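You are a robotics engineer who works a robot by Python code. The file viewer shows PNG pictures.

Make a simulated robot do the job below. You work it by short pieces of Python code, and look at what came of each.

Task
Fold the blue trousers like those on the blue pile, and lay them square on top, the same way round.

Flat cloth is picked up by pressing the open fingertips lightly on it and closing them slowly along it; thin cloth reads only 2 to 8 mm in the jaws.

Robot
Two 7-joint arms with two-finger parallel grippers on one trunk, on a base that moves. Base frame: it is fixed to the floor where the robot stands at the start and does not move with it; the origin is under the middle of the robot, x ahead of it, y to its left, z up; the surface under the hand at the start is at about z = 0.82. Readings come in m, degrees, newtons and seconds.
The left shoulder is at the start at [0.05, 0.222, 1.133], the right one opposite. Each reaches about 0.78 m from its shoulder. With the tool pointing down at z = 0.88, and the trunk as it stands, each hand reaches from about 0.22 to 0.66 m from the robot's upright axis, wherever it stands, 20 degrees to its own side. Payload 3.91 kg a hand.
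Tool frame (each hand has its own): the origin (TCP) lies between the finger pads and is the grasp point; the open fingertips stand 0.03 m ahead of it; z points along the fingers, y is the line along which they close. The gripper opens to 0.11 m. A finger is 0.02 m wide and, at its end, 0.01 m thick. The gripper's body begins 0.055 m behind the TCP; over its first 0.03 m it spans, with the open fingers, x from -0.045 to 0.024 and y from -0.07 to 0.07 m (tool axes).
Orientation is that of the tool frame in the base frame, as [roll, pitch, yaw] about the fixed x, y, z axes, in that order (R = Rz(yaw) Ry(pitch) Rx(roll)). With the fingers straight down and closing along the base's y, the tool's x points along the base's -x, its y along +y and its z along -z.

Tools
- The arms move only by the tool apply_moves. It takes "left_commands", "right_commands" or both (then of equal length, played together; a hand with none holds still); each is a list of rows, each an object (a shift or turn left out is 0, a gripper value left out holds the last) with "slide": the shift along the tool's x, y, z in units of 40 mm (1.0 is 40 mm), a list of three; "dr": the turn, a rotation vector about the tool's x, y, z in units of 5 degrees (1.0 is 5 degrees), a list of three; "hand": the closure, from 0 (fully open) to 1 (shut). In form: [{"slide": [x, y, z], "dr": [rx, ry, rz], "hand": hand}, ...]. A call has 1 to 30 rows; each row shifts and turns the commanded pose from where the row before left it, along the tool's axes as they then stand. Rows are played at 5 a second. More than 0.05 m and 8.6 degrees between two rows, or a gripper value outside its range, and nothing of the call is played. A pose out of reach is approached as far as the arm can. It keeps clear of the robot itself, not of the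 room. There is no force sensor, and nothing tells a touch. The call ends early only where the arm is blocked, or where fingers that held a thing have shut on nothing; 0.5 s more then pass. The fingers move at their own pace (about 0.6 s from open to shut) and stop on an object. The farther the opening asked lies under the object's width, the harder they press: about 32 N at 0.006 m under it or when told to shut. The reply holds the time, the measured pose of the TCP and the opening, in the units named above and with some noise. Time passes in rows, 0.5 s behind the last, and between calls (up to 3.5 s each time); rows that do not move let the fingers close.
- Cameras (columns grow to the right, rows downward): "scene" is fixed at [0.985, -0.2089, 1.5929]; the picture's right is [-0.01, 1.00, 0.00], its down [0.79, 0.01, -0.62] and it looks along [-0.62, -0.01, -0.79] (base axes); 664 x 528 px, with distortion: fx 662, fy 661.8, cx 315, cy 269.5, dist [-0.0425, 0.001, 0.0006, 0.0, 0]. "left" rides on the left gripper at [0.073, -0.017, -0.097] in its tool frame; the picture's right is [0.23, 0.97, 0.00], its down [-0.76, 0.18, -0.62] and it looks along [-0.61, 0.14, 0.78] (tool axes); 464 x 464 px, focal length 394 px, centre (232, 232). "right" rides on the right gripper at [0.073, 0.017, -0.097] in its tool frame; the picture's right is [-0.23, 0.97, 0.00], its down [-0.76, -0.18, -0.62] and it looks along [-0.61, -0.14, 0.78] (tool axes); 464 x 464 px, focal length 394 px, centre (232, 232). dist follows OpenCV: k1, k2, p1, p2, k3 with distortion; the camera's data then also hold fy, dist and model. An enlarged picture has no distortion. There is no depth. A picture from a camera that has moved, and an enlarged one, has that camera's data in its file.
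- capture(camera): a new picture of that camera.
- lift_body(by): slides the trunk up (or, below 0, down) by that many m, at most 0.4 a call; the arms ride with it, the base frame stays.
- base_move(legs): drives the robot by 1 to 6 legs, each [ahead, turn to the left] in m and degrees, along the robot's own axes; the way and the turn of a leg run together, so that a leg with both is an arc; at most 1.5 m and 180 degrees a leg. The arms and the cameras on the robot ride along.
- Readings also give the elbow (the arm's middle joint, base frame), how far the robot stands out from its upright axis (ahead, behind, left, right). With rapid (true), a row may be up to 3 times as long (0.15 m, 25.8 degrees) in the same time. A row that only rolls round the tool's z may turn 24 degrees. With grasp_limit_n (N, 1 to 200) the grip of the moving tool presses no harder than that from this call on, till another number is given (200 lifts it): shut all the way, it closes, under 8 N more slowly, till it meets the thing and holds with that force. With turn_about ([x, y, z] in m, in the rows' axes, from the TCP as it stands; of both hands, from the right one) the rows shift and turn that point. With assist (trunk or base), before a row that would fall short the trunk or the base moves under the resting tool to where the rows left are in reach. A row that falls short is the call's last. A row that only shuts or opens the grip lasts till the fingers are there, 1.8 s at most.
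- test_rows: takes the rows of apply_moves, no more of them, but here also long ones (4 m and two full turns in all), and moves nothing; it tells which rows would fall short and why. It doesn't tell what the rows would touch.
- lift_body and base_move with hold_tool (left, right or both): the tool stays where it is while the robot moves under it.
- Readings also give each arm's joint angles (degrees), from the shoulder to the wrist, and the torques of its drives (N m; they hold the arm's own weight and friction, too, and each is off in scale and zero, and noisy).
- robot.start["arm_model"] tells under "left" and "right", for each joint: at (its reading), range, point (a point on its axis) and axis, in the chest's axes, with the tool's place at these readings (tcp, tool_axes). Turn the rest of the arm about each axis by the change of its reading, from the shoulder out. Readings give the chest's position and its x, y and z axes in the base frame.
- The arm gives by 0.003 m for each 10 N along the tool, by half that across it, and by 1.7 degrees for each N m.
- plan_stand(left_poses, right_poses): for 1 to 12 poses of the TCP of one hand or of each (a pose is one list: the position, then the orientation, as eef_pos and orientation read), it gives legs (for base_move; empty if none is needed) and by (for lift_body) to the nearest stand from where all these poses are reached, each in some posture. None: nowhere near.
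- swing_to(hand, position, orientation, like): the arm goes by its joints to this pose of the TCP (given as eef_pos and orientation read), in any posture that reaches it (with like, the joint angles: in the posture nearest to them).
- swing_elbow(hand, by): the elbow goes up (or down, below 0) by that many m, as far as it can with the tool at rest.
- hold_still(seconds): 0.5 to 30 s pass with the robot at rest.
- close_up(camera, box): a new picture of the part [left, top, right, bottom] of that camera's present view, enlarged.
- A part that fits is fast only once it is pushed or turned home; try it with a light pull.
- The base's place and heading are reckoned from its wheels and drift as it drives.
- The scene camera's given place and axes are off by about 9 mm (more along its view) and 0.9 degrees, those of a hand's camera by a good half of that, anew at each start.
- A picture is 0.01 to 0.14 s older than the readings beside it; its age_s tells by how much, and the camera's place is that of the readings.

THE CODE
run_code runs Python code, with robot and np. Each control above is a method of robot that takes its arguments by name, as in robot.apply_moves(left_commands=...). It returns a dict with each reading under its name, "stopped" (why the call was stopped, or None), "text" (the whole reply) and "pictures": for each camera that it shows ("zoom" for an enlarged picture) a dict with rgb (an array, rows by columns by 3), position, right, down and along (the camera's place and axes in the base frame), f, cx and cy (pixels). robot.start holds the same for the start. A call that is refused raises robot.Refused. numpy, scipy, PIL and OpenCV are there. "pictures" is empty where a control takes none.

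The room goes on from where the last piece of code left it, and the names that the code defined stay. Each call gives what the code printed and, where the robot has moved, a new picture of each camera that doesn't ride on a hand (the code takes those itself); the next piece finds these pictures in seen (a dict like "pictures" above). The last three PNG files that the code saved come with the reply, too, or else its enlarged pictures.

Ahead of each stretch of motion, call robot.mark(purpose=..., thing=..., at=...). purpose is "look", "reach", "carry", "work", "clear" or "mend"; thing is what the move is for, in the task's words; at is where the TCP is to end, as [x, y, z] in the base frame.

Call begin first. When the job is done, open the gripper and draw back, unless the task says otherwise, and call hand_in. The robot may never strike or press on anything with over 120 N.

Request:
begin()

```text
The code runs in /workdir/runs/start0.
clock: 0.0
left_eef_pos: [0.4035, -0.0115, 1.1551]
left_orientation: [180.0, 0.0, -179.9]
left_width: 0.11
left_joint angles: [125.1, 9.6, -95.8, 80.2, -56.0, 96.3, -109.2]
left_joint torques: [11.52, 0.88, 5.16, -3.44, 0.19, -0.06, 0.04]
left_elbow: [0.294, 0.252, 1.302]
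right_eef_pos: [0.2719, -0.3843, 1.0973]
right_orientation: [179.9, -0.1, -179.9]
right_width: 0.11
right_joint angles: [46.3, 94.0, -13.8, 122.9, -68.4, 115.1, -144.4]
right_joint torques: [3.37, 7.8, 6.02, -2.78, 0.15, 0.04, -0.04]
right_elbow: [0.052, -0.519, 1.158]
trunk travel left (down, up): [-0.375, 0.107]
robot x, y, heading: [-0.0016, 0.0012, -0.1]
stands out: [0.45, 0.29, 0.31, 0.58]
chest position: [0.0, 0.0, 1.1332]
chest axes: [[1.0, 0.0, 0.0], [0.0, 1.0, 0.0], [0.0, 0.0, 1.0]]
at 0 s; pictures: scene
```

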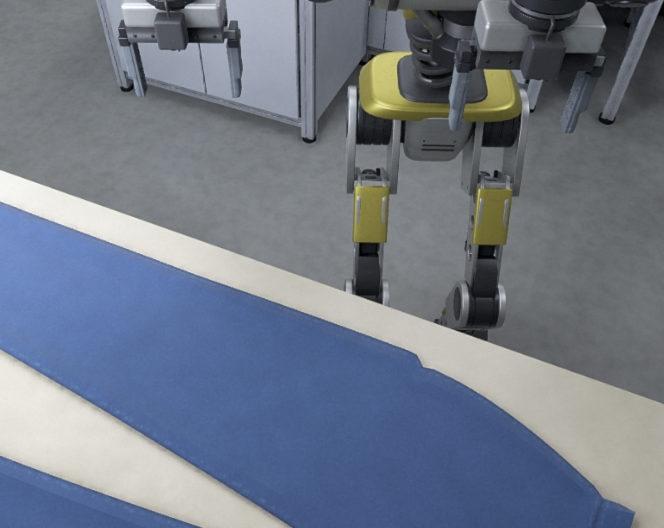

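```python
from PIL import Image
import json
def save(p,name):
    Image.fromarray(p['rgb']).save(name)
for k,v in robot.start.items():
    if k not in('pictures',): print(k, v if k!='text' else '')
L=robot.capture(camera='left'); R=robot.capture(camera='right')
print(L['text'])
pl=L['pictures']['left']; pr=R['pictures']['right']
save(pl,'l.png'); save(pr,'r.png')
print({k:v for k,v in pl.items() if k!='rgb'})
print({k:v for k,v in robot.start['pictures']['scene'].items() if k!='rgb'})
```

```text
stopped None
text 
clock 0.0
left_eef_pos [0.4035, -0.0115, 1.1551]
left_orientation [180.0, 0.0, -179.9]
left_width 0.11
left_joint angles [125.1, 9.6, -95.8, 80.2, -56.0, 96.3, -109.2]
left_joint torques [11.52, 0.88, 5.16, -3.44, 0.19, -0.06, 0.04]
left_elbow [0.294, 0.252, 1.302]
right_eef_pos [0.2719, -0.3843, 1.0973]
right_orientation [179.9, -0.1, -179.9]
right_width 0.11
right_joint angles [46.3, 94.0, -13.8, 122.9, -68.4, 115.1, -144.4]
right_joint torques [3.37, 7.8, 6.02, -2.78, 0.15, 0.04, -0.04]
right_elbow [0.052, -0.519, 1.158]
trunk travel left (down, up) [-0.375, 0.107]
robot x, y, heading [-0.0016, 0.0012, -0.1]
stands out [0.45, 0.29, 0.31, 0.58]
chest position [0.0, 0.0, 1.1332]
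chest axes [[1.0, 0.0, 0.0], [0.0, 1.0, 0.0], [0.0, 0.0, 1.0]]
arm_model {'left': {'at': [125.14, 9.59, -95.75, 80.22, -55.97, 96.28, -109.18], 'range': [[-66.0, 170.0], [-23.0, 147.0], [-147.0, 147.0], [2.0, 144.0], [-164.0, 164.0], [-115.0, 115.0], [-172.0, 172.0]], 'point': [[0.05, 0.1578, 0.0], [0.05, 0.2222, 0.0], [0.122, 0.2371, 0.0507], [0.2938, 0.2522, 0.1691], [0.3392, 0.1723, 0.1904], [0.4033, -0.0115, 0.2118], [0.4034, -0.0115, 0.1568]], 'axis': [[0.0, -1.0, 0.0], [-0.5755, 0.0, 0.8178], [-0.8064, -0.1665, -0.5675], [0.559, 0.0988, -0.8233], [-0.3273, 0.9385, -0.1096], [0.9442, 0.3294, 0.0008], [-0.0008, -0.0001, 1.0]], 'slides': [False, False, False, False, False, False, False], 'tcp': [0.4035, -0.0115, 0.0218], 'tool_axes': [[-1.0, -0.0009, -0.0008], [-0.0009, 1.0, 0.0001], [0.0008, 0.0001, -1.0]]}, 'right': {'at': [46.25, 94.01, -13.82, 122.86, -68.4, 115.14, -144.4], 'range': [[-66.0, 170.0], [-23.0, 147.0], [-147.0, 147.0], [2.0, 144.0], [-164.0, 164.0], [-115.0, 115.0], [-172.0, 172.0]], 'point': [[0.05, -0.1578, 0.0], [0.05, -0.2222, 0.0], [0.0455, -0.3113, 0.0043], [0.0519, -0.5194, 0.0251], [0.128, -0.4878, 0.0709], [0.2721, -0.3845, 0.1541], [0.2721, -0.3845, 0.0991]], 'axis': [[0.0, -1.0, 0.0], [-0.6915, 0.0, -0.7224], [-0.0505, -0.9976, 0.0483], [-0.5347, 0.0678, 0.8423], [0.736, 0.5272, 0.4247], [-0.583, 0.8125, 0.0015], [-0.001, 0.0012, -1.0]], 'slides': [False, False, False, False, False, False, False], 'tcp': [0.2719, -0.3843, -0.0359], 'tool_axes': [[-1.0, -0.001, 0.001], [-0.001, 1.0, 0.0012], [-0.001, 0.0012, -1.0]]}}
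taken
{'position': array([ 0.3314, -0.0276,  1.2525]), 'right': array([-2.276e-01,  9.737e-01, -5.000e-04]), 'down': array([0.7609, 0.1782, 0.6238]), 'along': array([ 0.6075,  0.1416, -0.7816]), 'f': 394.1, 'cx': 232.0, 'cy': 232.0, 'age_s': 0.037}
{'position': array([ 0.985 , -0.2089,  1.5929]), 'right': array([-0.0105,  0.9999,  0.    ]), 'down': array([ 0.7875,  0.0083, -0.6162]), 'along': array([-0.6162, -0.0065, -0.7876]), 'f': 662.0, 'cx': 315.0, 'cy': 269.5, 'fy': 661.8, 'dist': array([-0.0425,  0.001 ,  0.0006,  0.    ,  0.    ]), 'model': 'radial', 'age_s': 0.071}
at 0 s; pictures: l.png, r.png
```

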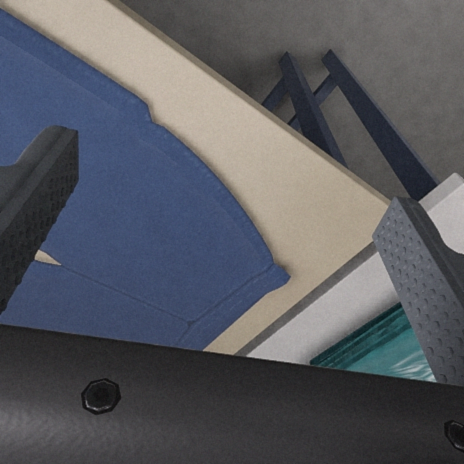

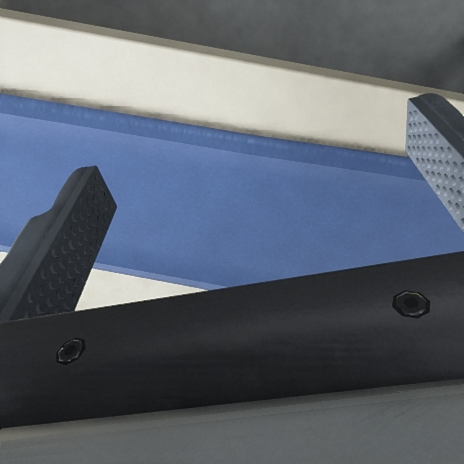

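```python
import cv2
def proj(p,P):
    P=np.asarray(P,float); d=P-p['position']
    x=d@p['right']; y=d@p['down']; z=d@p['along']
    xn=x/z; yn=y/z
    if 'dist' in p:
        k1,k2,p1,p2,k3=p['dist']; r2=xn*xn+yn*yn
        rad=1+k1*r2+k2*r2*r2+k3*r2**3
        xd=xn*rad+2*p1*xn*yn+p2*(r2+2*xn*xn); yd=yn*rad+p1*(r2+2*yn*yn)+2*p2*xn*yn
        xn,yn=xd,yd
    return np.stack([p['cx']+p['f']*xn,p['cy']+p.get('fy',p['f'])*yn],-1), z
def ray(p,u,v):
    xn=(u-p['cx'])/p['f']; yn=(v-p['cy'])/p.get('fy',p['f'])
    if 'dist' in p:
        K=np.array([[p['f'],0,p['cx']],[0,p['fy'],p['cy']],[0,0,1]])
        xn,yn=cv2.undistortPoints(np.array([[[u,v]]],float),K,np.array(p['dist']))[0,0]
    d=p['along']+xn*p['right']+yn*p['down']
    return d/np.linalg.norm(d)
def bp(p,u,v,z=0.82):
    d=ray(p,u,v); t=(z-p['position'][2])/d[2]
    return p['position']+t*d
def topmap(p,xr=(0,1.4),yr=(-1.2,1.2),res=0.002,z=0.82):
    xs=np.arange(xr[1],xr[0],-res); ys=np.arange(yr[1],yr[0],-res)
    X,Y=np.meshgrid(xs,ys,indexing='ij')
    P=np.stack([X,Y,np.full_like(X,z)],-1)
    uv,zz=proj(p,P)
    im=cv2.remap(p['rgb'],uv[...,0].astype(np.float32),uv[...,1].astype(np.float32),cv2.INTER_LINEAR)
    h,w=p['rgb'].shape[:2]
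    d=P-p['position']; r=np.hypot(d@p['right'],d@p['down'])/np.maximum(zz,1e-6)
    ok=(zz>0)&(uv[...,0]>=0)&(uv[...,0]<w)&(uv[...,1]>=0)&(uv[...,1]<h)&(r<1.2)
    im[~ok]=0
    return im,ok
def grid(im,xr,yr,res,step=0.1):
    im=im.copy()
    for x in np.arange(np.ceil(xr[0]/step)*step,xr[1],step):
        r=int((xr[1]-x)/res); cv2.line(im,(0,r),(im.shape[1],r),(255,80,80),1); cv2.putText(im,'%.2f'%x,(2,r-2),0,0.4,(255,255,0),1)
    for y in np.arange(np.ceil(yr[0]/step)*step,yr[1],step):
        c=int((yr[1]-y)/res); cv2.line(im,(c,0),(c,im.shape[0]),(255,80,80),1); cv2.putText(im,'%.1f'%y,(c+2,12),0,0.4,(255,255,0),1)
    return im
ps=robot.start['pictures']['scene']
xr=(0,1.4);yr=(-1.2,1.2)
ims=[topmap(p,xr,yr) for p in (pl,pr,ps)]
m=ims[0][0].copy(); m[ims[1][1]]=ims[1][0][ims[1][1]]; m[ims[2][1]]=ims[2][0][ims[2][1]]
Image.fromarray(grid(m,xr,yr,0.002)).save('m.png')
Image.fromarray(grid(ims[0][0],xr,yr,0.002)).save('m2.png')
Image.fromarray(grid(ims[1][0],xr,yr,0.002)).save('m3.png')
```

```text
at 0 s; pictures: m.png, m2.png, m3.png
```

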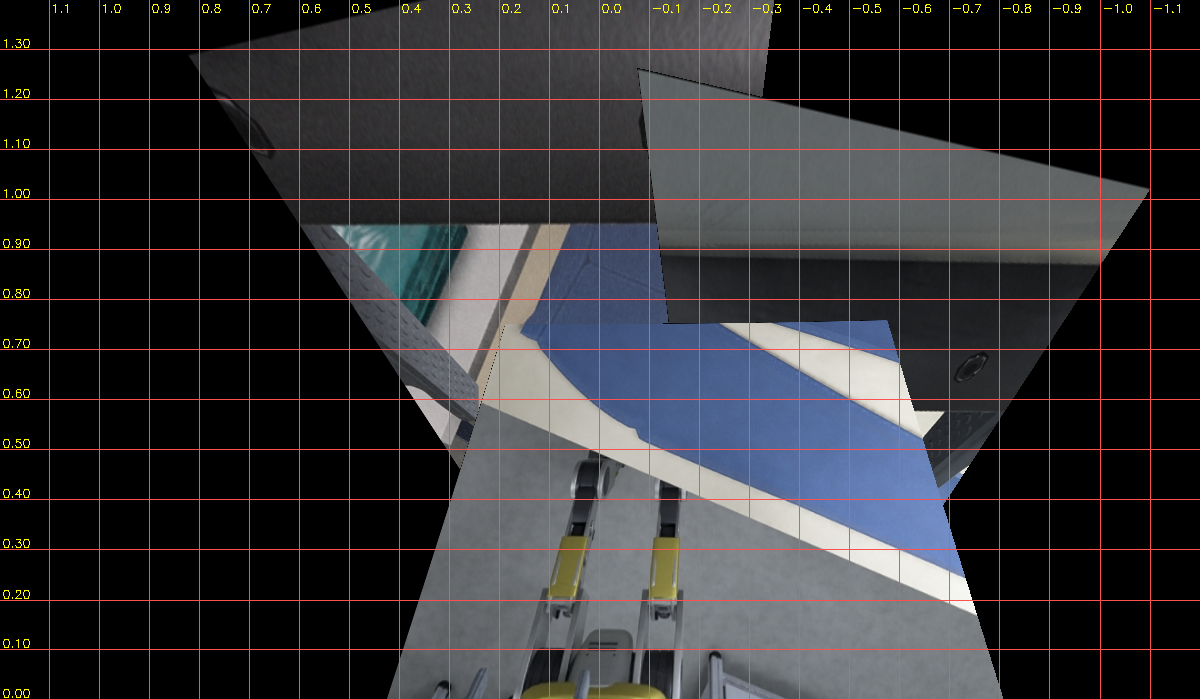

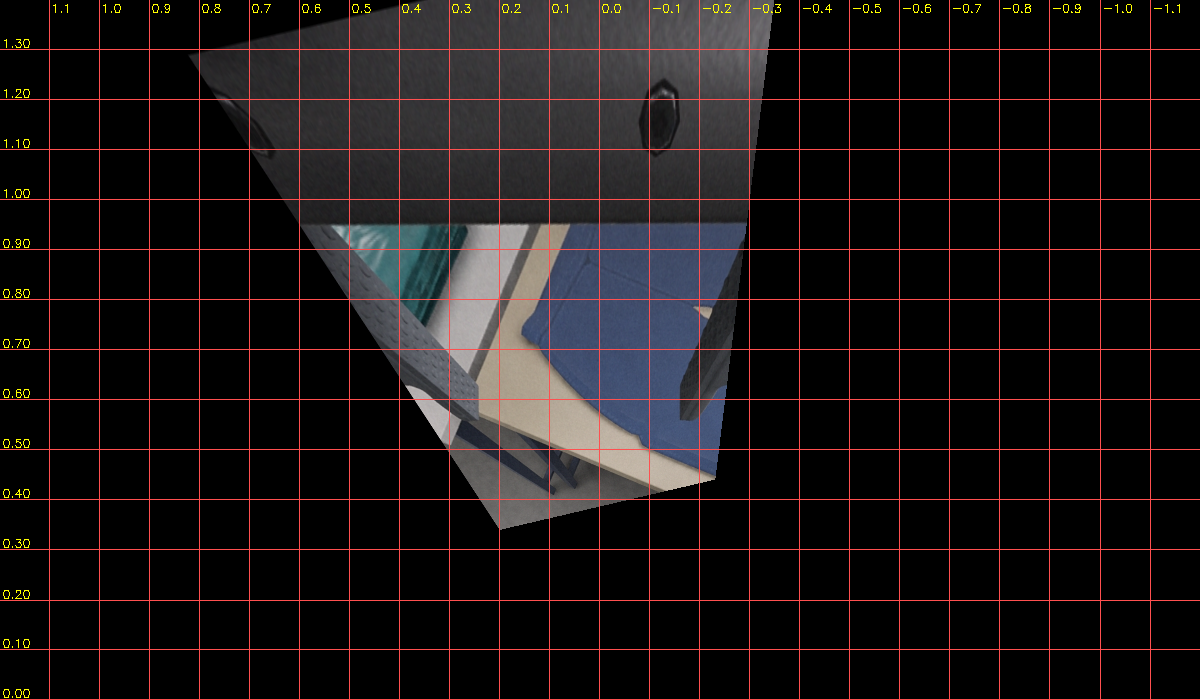

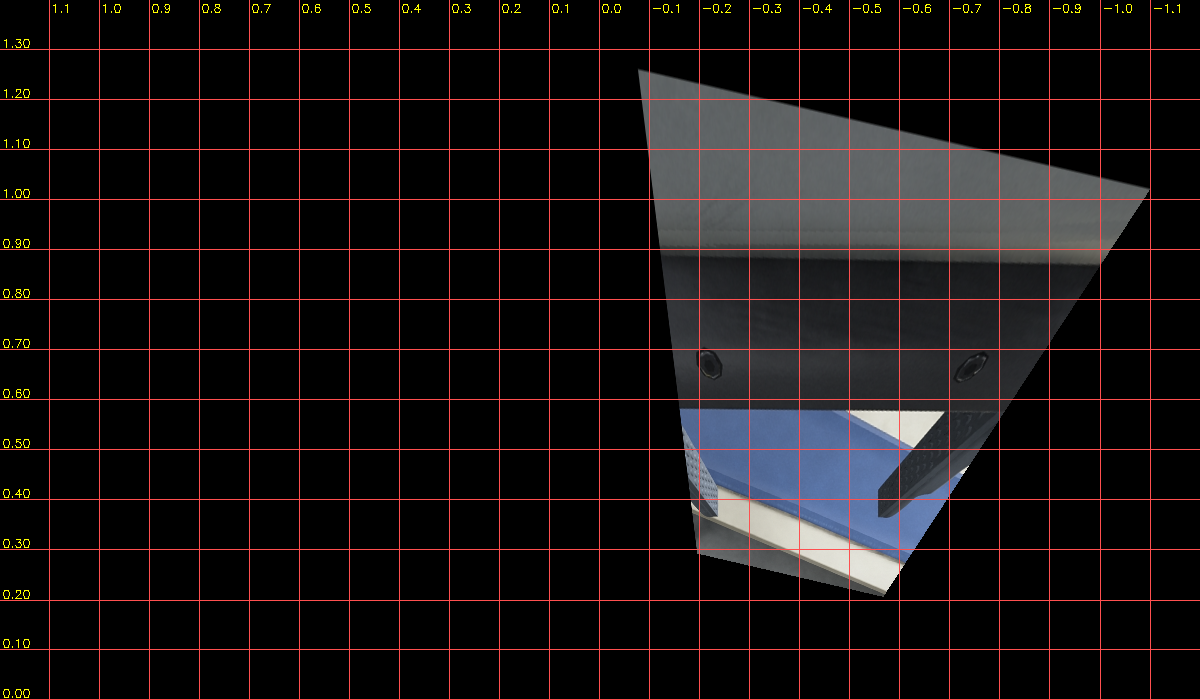

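```python
from scipy.spatial.transform import Rotation as Rot, Slerp
state=dict(robot.start)
def upd(r):
    for k,v in r.items():
        if k not in('pictures','text'): state[k]=v
    return r
def pose(h):
    return np.array(state[h+'_eef_pos'],float), Rot.from_euler('xyz',state[h+'_orientation'],degrees=True)
R0=Rot.from_matrix(np.array([[-1,0,0],[0,1,0],[0,0,-1.]]))
def down(yaw=0,tilt=0,side=0):
    # yaw about base z; tilt>0 points the fingers forward (along heading yaw); side>0 points them to the left
    return Rot.from_euler('z',yaw,degrees=True)*Rot.from_euler('x',side,degrees=True)*Rot.from_euler('y',-tilt,degrees=True)*R0
def rows_from(p0,r0,seq):
    out=[];p,r=p0,r0
    for (q,s,h) in seq:
        row={'slide':(r.inv().apply(np.asarray(q)-p)/0.04).tolist(),'dr':(np.degrees((r.inv()*s).as_rotvec())/5).tolist()}
        if h is not None: row['hand']=float(h)
        out.append(row); p,r=np.asarray(q,float),s
    return out
def nsteps(p0,r0,p1,r1,v=0.04,w=7):
    return int(max(1,np.ceil(np.linalg.norm(np.asarray(p1)-p0)/v),np.ceil(np.degrees((r0.inv()*r1).magnitude())/w)))
def line(p0,r0,p1,r1,n,h=None,h0=None):
    sl=Slerp([0,1],Rot.concatenate([r0,r1])); out=[]
    for i in range(1,n+1):
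        t=i/n
        hh=h if (h is None or h0 is None) else h0+(h-h0)*t
        out.append((p0+(np.asarray(p1)-p0)*t,sl(t),hh))
    return out
def brief(r):
    print('t',r.get('clock'),'stopped',r.get('stopped'))
    for h in('left','right'):
        print(h,r[h+'_eef_pos'],r[h+'_orientation'],r[h+'_width'],'q',r[h+'_joint angles'])
    print('base',r['robot x, y, heading'],'out',r['stands out'],'chest',r['chest position'],'trunk',r['trunk travel left (down, up)'])
def mk(targets,n=None,v=0.04,w=7):
    if n is None: n=max(nsteps(*pose(h),t[0],t[1],v,w) for h,t in targets.items())
    return {h+'_commands':rows_from(*pose(h),line(*pose(h),t[0],t[1],n,t[2] if len(t)>2 else None)) for h,t in targets.items()}
c=mk({'left':([0.40,0.22,1.36],down(22,10)),'right':([0.33,-0.36,1.36],down(-25,5))})
print(robot.test_rows(**c)['text'])
```

```text
right hand would fall short: row 8 (row 8: joint 2, 6 at its end (1 is at the shoulder); short by 0.007 m and 1.0 degrees; another posture of the arm reaches the last pose; with assist the robot looks for a place from which the rows are in reach)
at 0 s; pictures: scene
```

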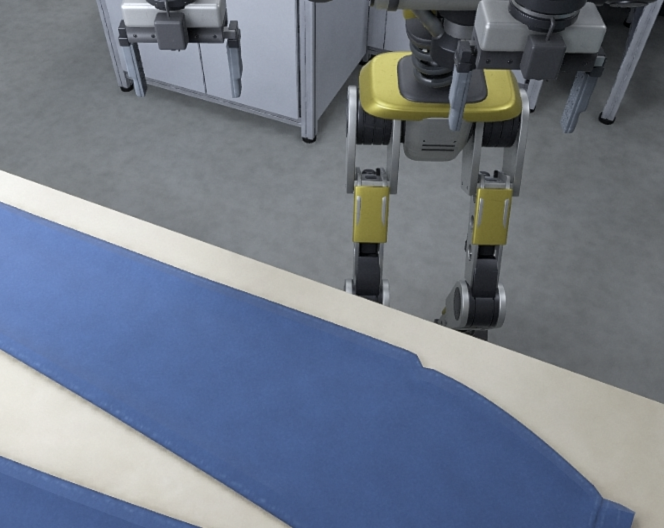

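```python
tg={'left':([0.42,0.22,1.36],down(15,8)),'right':([0.36,-0.42,1.32],down(-45,8))}
c=mk(tg)
t=robot.test_rows(**c)['text']; print(t)
if 'fall short' not in t or 'no row' in t.lower():
    robot.mark(purpose='look',thing='the blue pile and the blue trousers',at=tg['left'][0])
    r=upd(robot.apply_moves(**c)); brief(r)
    pl=robot.capture(camera='left')['pictures']['left']; pr=robot.capture(camera='right')['pictures']['right']
    def sv(p,name,s=2,flip=True):
        im=p['rgb'][::-1,::-1] if flip else p['rgb']
        Image.fromarray(cv2.resize(np.ascontiguousarray(im),None,fx=s,fy=s,interpolation=cv2.INTER_CUBIC)).save(name)
    sv(pl,'l.png'); sv(pr,'r.png')
```

```text
every row is in reach
t 2.6 stopped None
left [0.4202, 0.2199, 1.3602] [179.9, 7.9, -165.2] 0.11 q [155.2, 21.3, -125.2, 54.1, -44.5, 115.4, -139.8]
right [0.3598, -0.4196, 1.3201] [-180.0, 8.2, 135.0] 0.11 q [-4.8, 141.2, 23.3, 68.5, -49.2, 110.7, -134.0]
base [-0.0016, 0.0012, -0.1] out [0.46, 0.29, 0.39, 0.48] chest [0.0001, -0.0002, 1.1332] trunk [-0.375, 0.107]
at 3 s; pictures: scene, l.png, r.png
```

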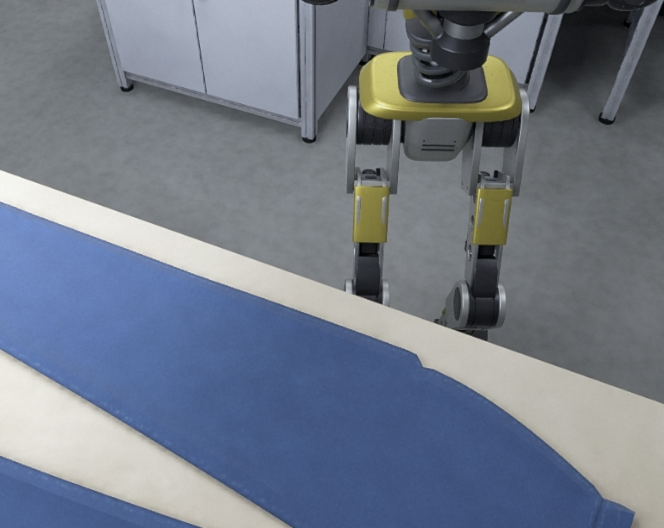

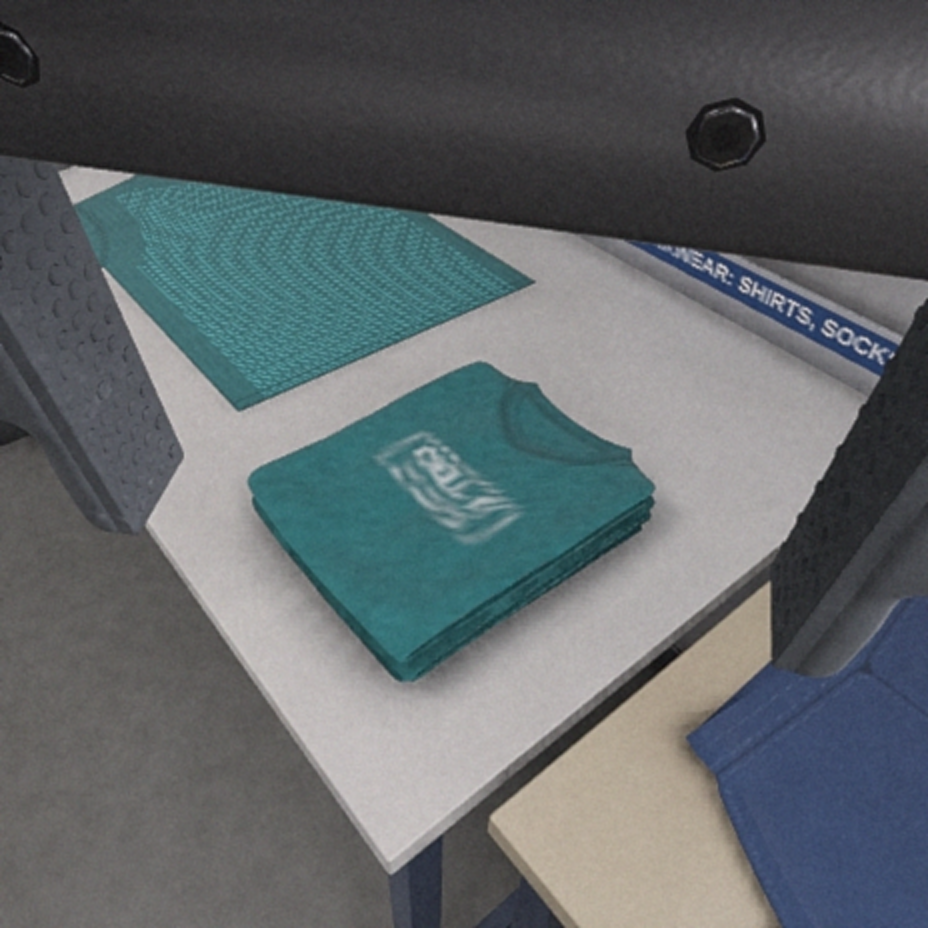

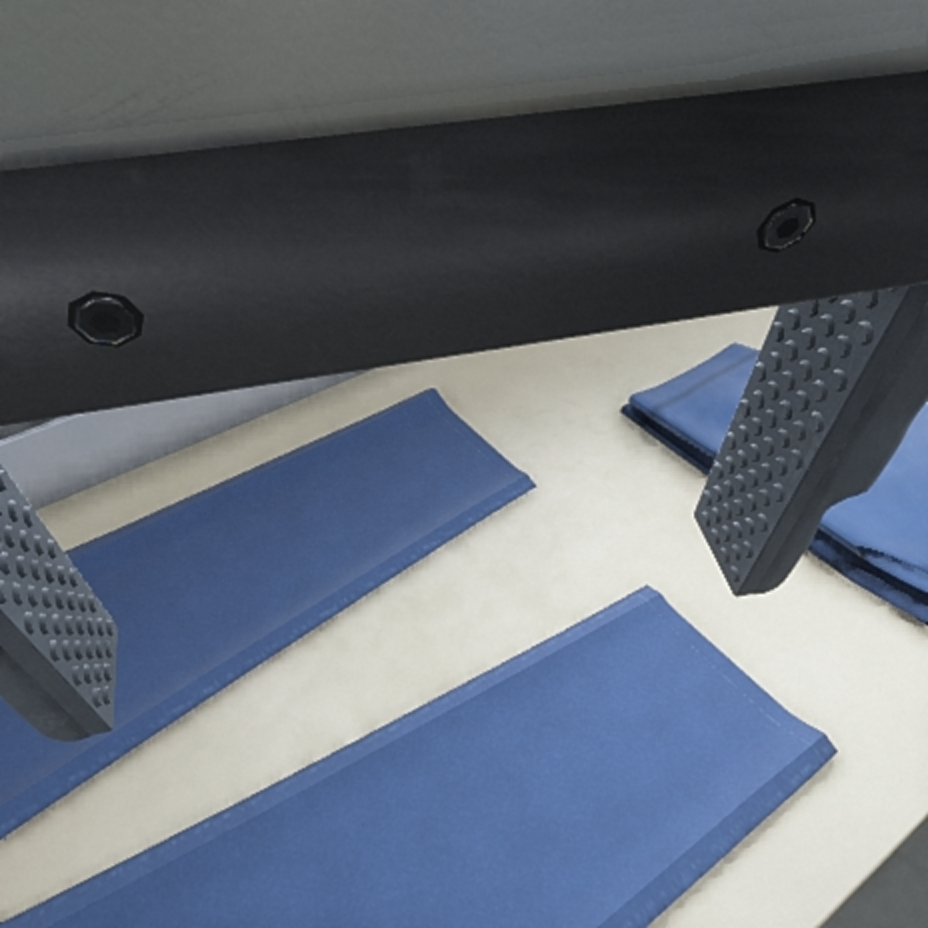

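```python
pics={'l0':L['pictures']['left'],'r0':R['pictures']['right'],'l1':pl,'r1':pr,'s1':seen['scene']}
# table edge from scene
e1=bp(ps,0,170); e2=bp(ps,663,403); print(e1,e2)
ang=np.degrees(np.arctan2(*(e2-e1)[[0,1]])); print(ang)
TH=-23.0
def T2B(u,v,z=None):
    c,s=np.cos(np.radians(TH)),np.sin(np.radians(TH))
    return np.array([c*u-s*v,s*u+c*v]+([] if z is None else [z]))
def B2T(P):
    c,s=np.cos(np.radians(TH)),np.sin(np.radians(TH))
    return np.array([c*P[0]+s*P[1],-s*P[0]+c*P[1]]+list(P[2:]))
def tmap(p,ur=(0.3,1.4),vr=(-1.4,0.7),res=0.002,z=0.82):
    us=ur[1]-res*np.arange(int(round((ur[1]-ur[0])/res))); vs=vr[1]-res*np.arange(int(round((vr[1]-vr[0])/res)))
    U,V=np.meshgrid(us,vs,indexing='ij')
    X,Y=T2B(U,V)
    P=np.stack([X,Y,np.full_like(X,z)],-1)
    uv,zz=proj(p,P)
    im=cv2.remap(p['rgb'],uv[...,0].astype(np.float32),uv[...,1].astype(np.float32),cv2.INTER_CUBIC)
    h,w=p['rgb'].shape[:2]
    d=P-p['position']; r=np.hypot(d@p['right'],d@p['down'])/np.maximum(zz,1e-6)
    ok=(zz>0)&(uv[...,0]>=0)&(uv[...,0]<w)&(uv[...,1]>=0)&(uv[...,1]<h)&(r<1.2)
    im[~ok]=0
    return im,ok
def grid(im,xr,yr,res,step=0.1):
    im=im.copy(); ov=im.copy()
    for x in np.arange(np.ceil(xr[0]/step)*step,xr[1],step):
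        r=int(round((xr[1]-x)/res)); cv2.line(ov,(0,r),(im.shape[1],r),(255,60,60),1)
    for y in np.arange(np.ceil(yr[0]/step)*step,yr[1],step):
        c=int(round((yr[1]-y)/res)); cv2.line(ov,(c,0),(c,im.shape[0]),(255,60,60),1)
    im=cv2.addWeighted(im,0.6,ov,0.4,0)
    for x in np.arange(np.ceil(xr[0]/step)*step,xr[1],step):
        r=int(round((xr[1]-x)/res)); cv2.putText(im,'%.2f'%x,(2,r-2),0,0.4,(255,255,0),1)
    for y in np.arange(np.ceil(yr[0]/step)*step,yr[1],step):
        c=int(round((yr[1]-y)/res)); cv2.putText(im,'%.2f'%y,(c+2,12),0,0.4,(255,255,0),1)
    return im
def show(plist,name,ur=(0.3,1.4),vr=(-1.4,0.7),res=0.002,z=0.82,step=0.1):
    m=None
    for p in plist:
        im,ok=tmap(p,ur,vr,res,z)
        if m is None: m=im
        else: m[ok]=im[ok]
    Image.fromarray(grid(m,ur,vr,res,step)).save(name)
show([pr,pics['s1']],'m.png',res=0.0016); show([pl,pics['r0']],'m2.png',res=0.0016); show([pics['l0']],'m3.png',res=0.0016)
```

```text
[ 0.1707254 -0.7534087  0.82     ] [0.59501101 0.23785275 0.82      ]
23.172180996354538
at 3 s; pictures: m.png, m2.png, m3.png
```

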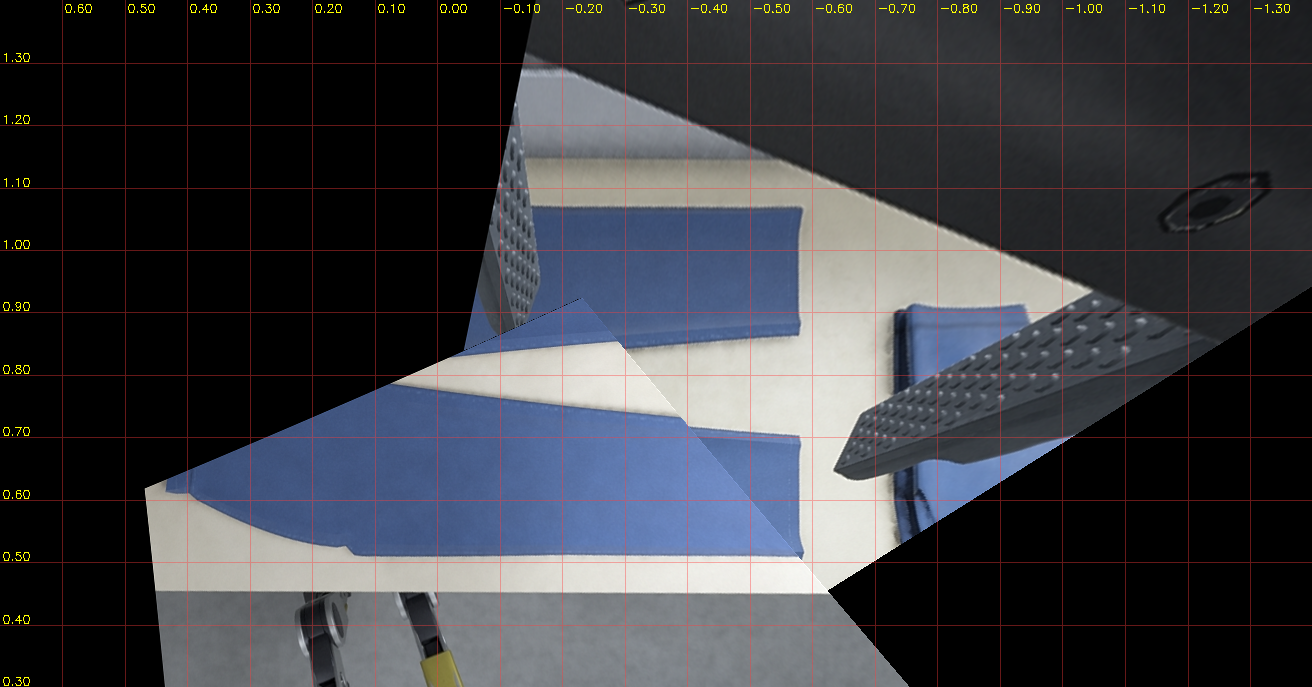

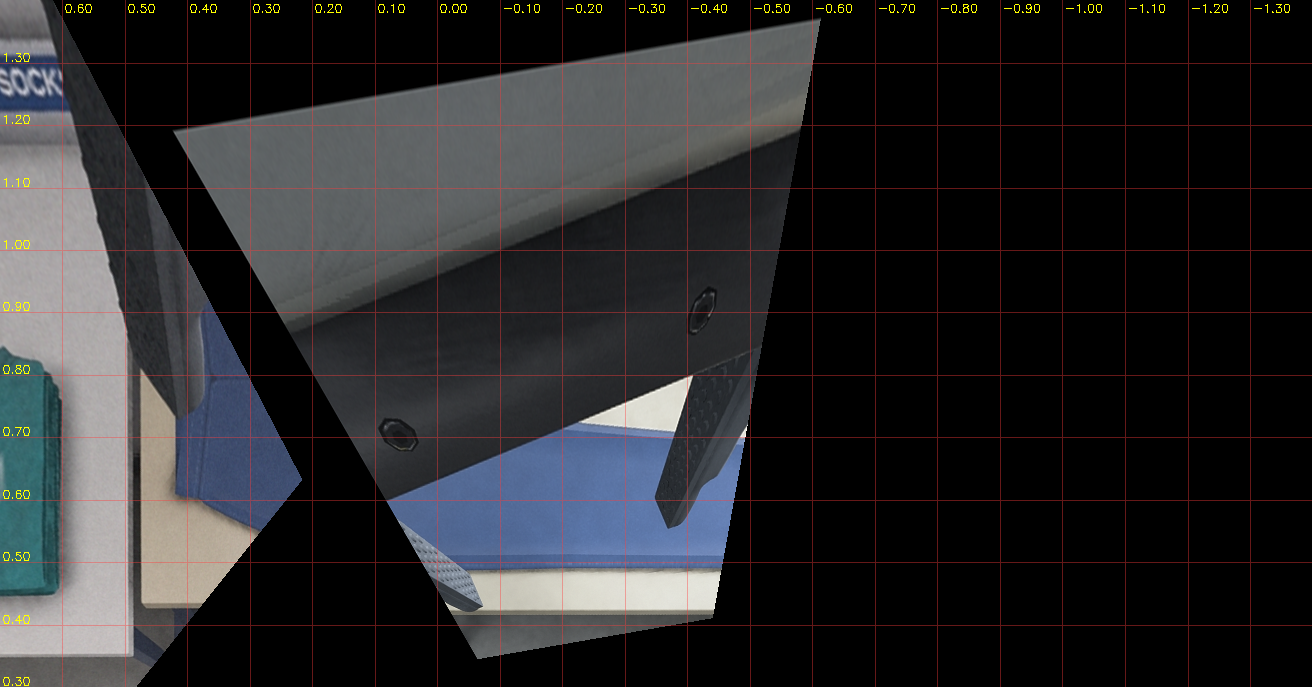

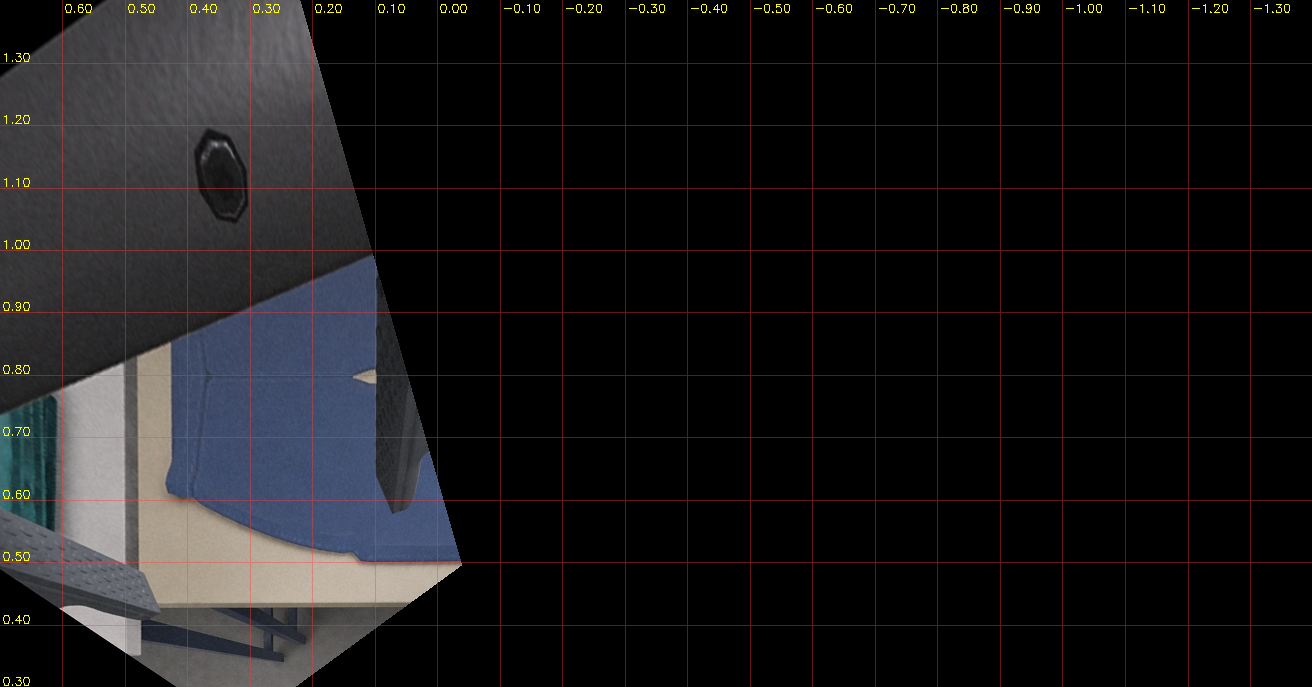

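```python
def zoom(cam,box,name,flip=True,s=2):
    # box given in the flipped 2x picture's pixels when flip
    if flip:
        l,t,r_,b=box; box=[464-r_/2,464-b/2,464-l/2,464-t/2]
    z=robot.close_up(camera=cam,box=[int(round(x)) for x in box])['pictures']['zoom']
    sv(z,name,s=s if z['rgb'].shape[0]<600 else 1,flip=flip); return z
z1=zoom('right',[600,310,800,510],'z1.png'); z2=zoom('right',[748,470,928,650],'z2.png'); print(z1['rgb'].shape)
z3=zoom('right',[0,300,420,720],'z3.png')
```

```text
(464, 464, 3)
at 3 s; pictures: z1.png, z2.png, z3.png
```

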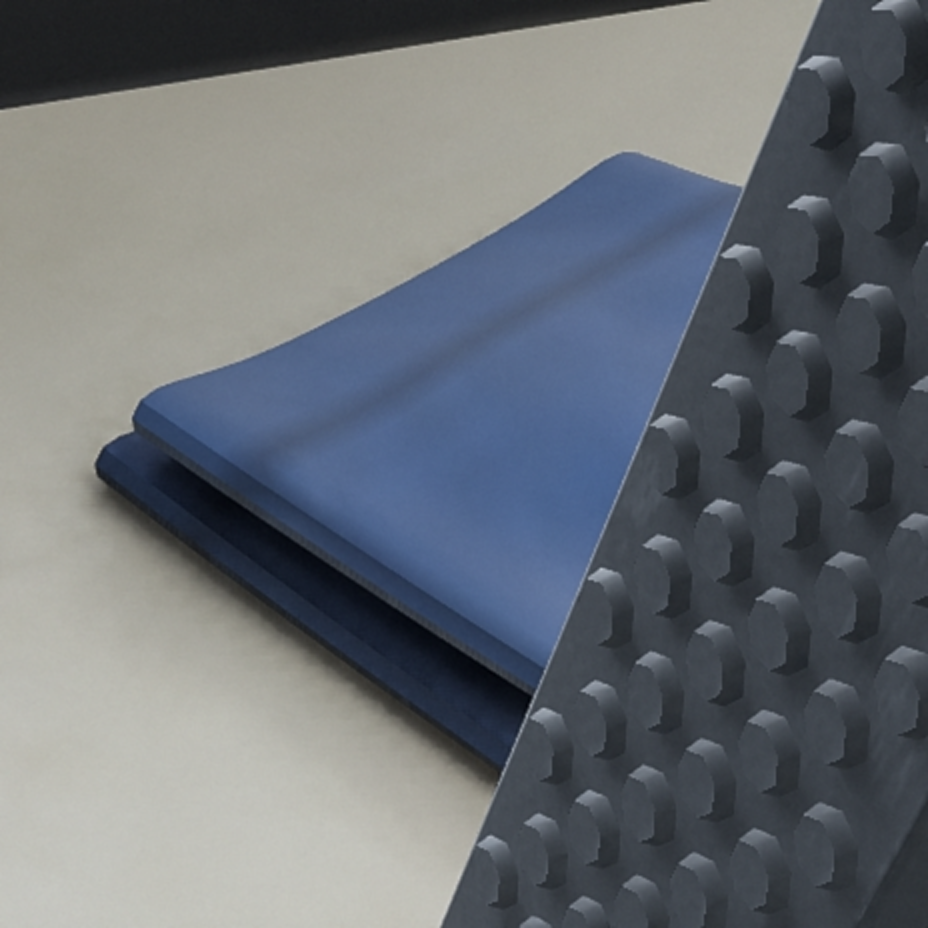

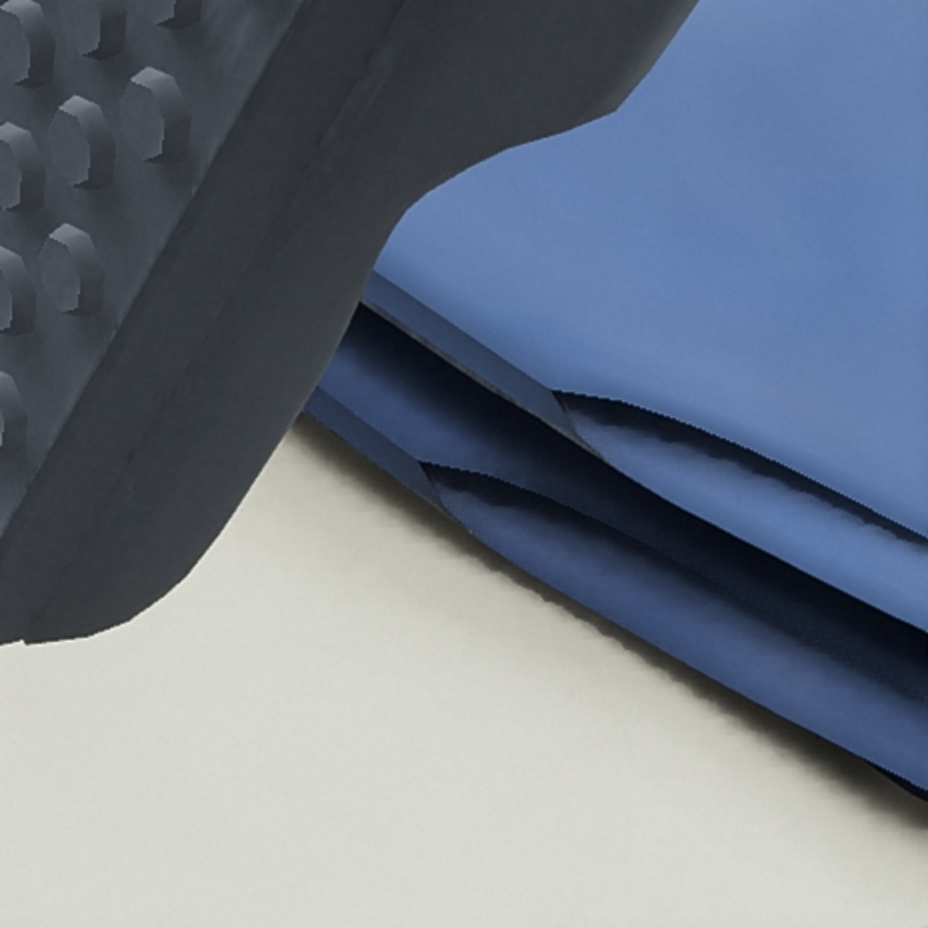

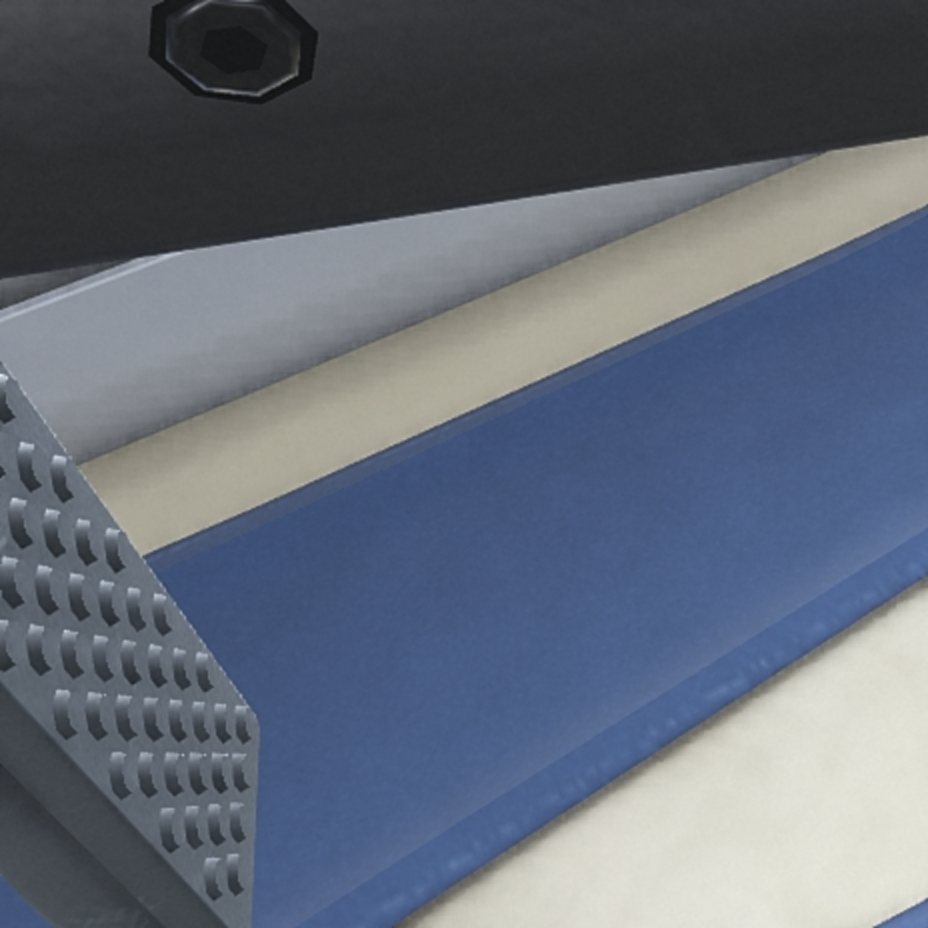

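```python
def tdown(yaw=0,tilt=0,side=0): return down(yaw+TH,tilt,side)
tg={'left':(T2B(0.46,0.28,1.30),tdown(-8,8)),'right':(T2B(0.36,-0.64,1.22),tdown(-33,17))}
c=mk(tg)
t=robot.test_rows(**c)['text']; print(t)
if 'every row' in t:
    robot.mark(purpose='look',thing='the blue pile',at=tg['right'][0].tolist())
    r=upd(robot.apply_moves(**c)); brief(r)
    pl=robot.capture(camera='left')['pictures']['left']; pr=robot.capture(camera='right')['pictures']['right']
    pics['l2']=pl;pics['r2']=pr
    sv(pl,'l.png'); sv(pr,'r.png')
    show([pr],'m.png',ur=(0.3,1.1),vr=(-1.3,-0.4),res=0.001)
```

```text
left hand would fall short: row 9, 10, 11 (row 9: joint 6, 7 at its end (1 is at the shoulder); short by 0.004 m and 1.0 degrees; the last pose is in reach with the trunk moved by 0.1 m; with assist the robot looks for a place from which the rows are in reach)
right hand would fall short: row 11 (row 11: joint 7 at its end (1 is at the shoulder); short by 0.04 m and 1.0 degrees; another posture of the arm reaches the last pose; with assist the robot looks for a place from which the rows are in reach)
at 3 s; pictures: scene
```

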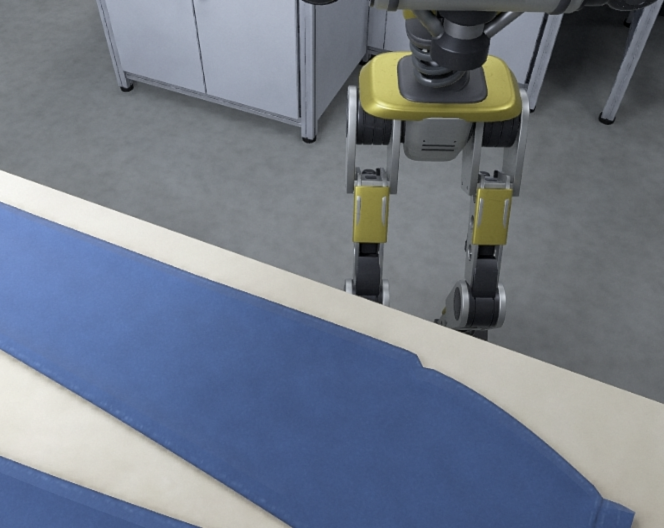

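```python
from scipy.optimize import least_squares
AM=robot.start['arm_model']
def rotm(a,t):
    K=np.array([[0,-a[2],a[1]],[a[2],0,-a[0]],[-a[1],a[0],0]]); return np.eye(3)+np.sin(t)*K+(1-np.cos(t))*K@K
AX={h:[np.array(a)/np.linalg.norm(a) for a in AM[h]['axis']] for h in AM}
PT={h:[np.array(a) for a in AM[h]['point']] for h in AM}
def fk(h,q,full=False):
    m=AM[h]; Rm=np.eye(3); t=np.zeros(3); pts=[]; axs=[]
    for i in range(7):
        pts.append(Rm@PT[h][i]+t); axs.append(Rm@AX[h][i])
        Ri=rotm(AX[h][i],np.radians(q[i]-m['at'][i])); ti=PT[h][i]-Ri@PT[h][i]
        t=Rm@ti+t; Rm=Rm@Ri
    p=Rm@np.array(m['tcp'])+t; Rt=Rm@np.array(m['tool_axes']).T
    return (p,Rt,pts,axs) if full else (p,Rt)
def ik(h,p,Rt,q0,it=80,margin=2):
    lo,hi=np.array(AM[h]['range']).T; lo=lo+margin; hi=hi-margin
    q=np.clip(np.array(q0,float),lo,hi); mid=(lo+hi)/2
    for k in range(it):
        pp,RR,pts,axs=fk(h,q,True)
        e=np.r_[p-pp,0.2*Rot.from_matrix(Rt@RR.T).as_rotvec()]
        if np.linalg.norm(e)<2e-4: break
        J=np.array([np.r_[np.cross(a,pp-c),0.2*a] for a,c in zip(axs,pts)]).T
        W=np.ones(7)
        for _ in range(3):
            Jw=J*W; dq=W*(Jw.T@np.linalg.solve(Jw@Jw.T+2e-4*np.eye(6),e))
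            bad=((q<=lo+1e-6)&(dq<0))|((q>=hi-1e-6)&(dq>0))
            if not bad.any(): break
            W[bad]=0
        dq=np.degrees(dq); s=max(1,np.abs(dq).max()/15); q=np.clip(q+dq/s,lo,hi)
    return q,np.linalg.norm(e[:3]),np.degrees(np.linalg.norm(e[3:])/0.2)
def tochest(p,r,base=None,cz=None):
    b=state['robot x, y, heading'] if base is None else base
    cz=state['chest position'][2] if cz is None else cz
    Rb=Rot.from_euler('z',b[2],degrees=True)
    return Rb.inv().apply(np.asarray(p)-np.array([b[0],b[1],cz])),(Rb.inv()*r).as_matrix()
for h in('left','right'):
    print(fk(h,state[h+'_joint angles'])[0],tochest(*pose(h))[0])
    p,Rt,pts,axs=fk(h,[0,0,0,2,0,0,0],True); print(np.round(p,3),np.round(Rt,2),np.round(pts,3))
# reach straight ahead for several tilts and trunk heights
for cz in(1.133,1.05,0.98):
  for tilt in(0,30,45,60):
    out=[]
    for y in(0.22,0.42):
        q=[60,30,-30,60,-20,40,-100]; best=0
        for x in np.arange(0.4,0.9,0.01):
            q,e,a=ik('left',np.array([x,y,0.85-cz]),down(0,tilt).as_matrix(),q)
            if e<0.002 and a<1: best=x; qb=q
        out.append((round(best,2),np.round(qb).tolist()))
    print(cz,tilt,out)
```

```text
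[0.42009138 0.22048895 0.22659461] [0.42141765 0.21943585 0.227     ]
[ 0.067  0.222 -0.776] [[-1.   -0.    0.03]
 [-0.    1.   -0.  ]
 [-0.03 -0.   -1.  ]] [[ 0.05   0.158  0.   ]
 [ 0.05   0.222  0.   ]
 [ 0.05   0.222 -0.089]
 [ 0.07   0.222 -0.298]
 [ 0.053  0.222 -0.39 ]
 [ 0.06   0.222 -0.586]
 [ 0.062  0.222 -0.641]]
[ 0.35938371 -0.41923711  0.18729427] [ 0.36213388 -0.4201686   0.1869    ]
[ 0.067 -0.222 -0.776] [[-1.    0.    0.03]
 [ 0.    1.    0.  ]
 [-0.03  0.   -1.  ]] [[ 0.05  -0.158  0.   ]
 [ 0.05  -0.222  0.   ]
 [ 0.05  -0.222 -0.089]
 [ 0.07  -0.222 -0.298]
 [ 0.053 -0.222 -0.39 ]
 [ 0.06  -0.222 -0.586]
 [ 0.062 -0.222 -0.641]]
1.133 0 [(np.float64(0.63), [81.0, 9.0, -91.0, 19.0, -91.0, 80.0, -170.0]), (np.float64(0.53), [81.0, 52.0, -94.0, 61.0, -90.0, 78.0, -170.0])]
1.133 30 [(np.float64(0.72), [77.0, 7.0, -83.0, 14.0, -103.0, 49.0, -170.0]), (np.float64(0.63), [82.0, 49.0, -101.0, 56.0, -90.0, 43.0, -170.0])]
1.133 45 [(np.float64(0.75), [76.0, 8.0, -98.0, 18.0, -98.0, 30.0, -162.0]), (np.float64(0.68), [79.0, 44.0, -103.0, 48.0, -90.0, 24.0, -170.0])]
1.133 60 [(np.float64(0.77), [74.0, 6.0, -116.0, 13.0, -101.0, 10.0, -142.0]), (np.float64(0.71), [74.0, 40.0, -103.0, 41.0, -90.0, 5.0, -170.0])]
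1.05 0 [(np.float64(0.63), [86.0, 12.0, -75.0, 25.0, -105.0, 92.0, -167.0]), (np.float64(0.53), [88.0, 54.0, -89.0, 64.0, -91.0, 89.0, -170.0])]
1.05 30 [(np.float64(0.73), [85.0, 8.0, -82.0, 16.0, -103.0, 58.0, -170.0]), (np.float64(0.64), [91.0, 50.0, -100.0, 58.0, -90.0, 53.0, -170.0])]
1.05 45 [(np.float64(0.76), [79.0, 12.0, -67.0, 26.0, -126.0, 45.0, -162.0]), (np.float64(0.69), [88.0, 46.0, -102.0, 52.0, -90.0, 34.0, -170.0])]
1.05 60 [(np.float64(0.79), [82.0, 8.0, -107.0, 18.0, -100.0, 19.0, -152.0]), (np.float64(0.74), [93.0, 31.0, -145.0, 35.0, -162.0, -9.0, -63.0])]
0.98 0 [(np.float64(0.63), [93.0, 10.0, -75.0, 21.0, -103.0, 98.0, -169.0]), (np.float64(0.53), [96.0, 53.0, -88.0, 63.0, -90.0, 98.0, -170.0])]
0.98 30 [(np.float64(0.73), [93.0, 8.0, -85.0, 17.0, -99.0, 64.0, -170.0]), (np.float64(0.64), [98.0, 50.0, -98.0, 58.0, -90.0, 61.0, -170.0])]
0.98 45 [(np.float64(0.77), [88.0, 7.0, -69.0, 16.0, -118.0, 49.0, -170.0]), (np.float64(0.69), [96.0, 47.0, -101.0, 54.0, -90.0, 42.0, -170.0])]
0.98 60 [(np.float64(0.8), [86.0, 6.0, -87.0, 13.0, -106.0, 28.0, -165.0]), (np.float64(0.73), [92.0, 44.0, -103.0, 48.0, -90.0, 22.0, -170.0])]
at 3 s; pictures: none, as the robot has not moved
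```

```python
def crop(p,box,s,name=None):
    l,t,r_,b=box
    im=cv2.resize(np.ascontiguousarray(p['rgb'][t:b,l:r_]),None,fx=s,fy=s,interpolation=cv2.INTER_CUBIC)
    st=10 if (r_-l)<=160 else 20
    for x in range((l//st+1)*st,r_,st):
        X=int((x-l+0.5)*s); cv2.line(im,(X,0),(X,8),(255,255,0),1); cv2.putText(im,str(x),(X-12,20),0,0.35,(255,255,0),1)
    for y in range((t//st+1)*st,b,st):
        Y=int((y-t+0.5)*s); cv2.line(im,(0,Y),(8,Y),(255,255,0),1); cv2.putText(im,str(y),(10,Y+4),0,0.35,(255,255,0),1)
    if name: Image.fromarray(im).save(name)
    return im
zs=robot.close_up(camera='scene',box=[300,0,620,350])['pictures']['zoom']; sv(zs,'z1.png',s=1.6,flip=False); print(zs['rgb'].shape,{k:v for k,v in zs.items() if k!='rgb'})
crop(ps,(100,0,640,150),2,'z2.png')
crop(pics['l0'],(0,0,464,400),2,'z3.png')
```

```text
(524, 664, 3) {'position': array([ 0.985 , -0.2089,  1.5929]), 'right': array([-0.0105,  0.9999,  0.    ]), 'down': array([ 0.7875,  0.0083, -0.6162]), 'along': array([-0.6162, -0.0065, -0.7876]), 'f': 974.6, 'cx': 133.7, 'cy': 403.9, 'age_s': 0.084}
at 3 s; pictures: z1.png, z2.png, z3.png
```

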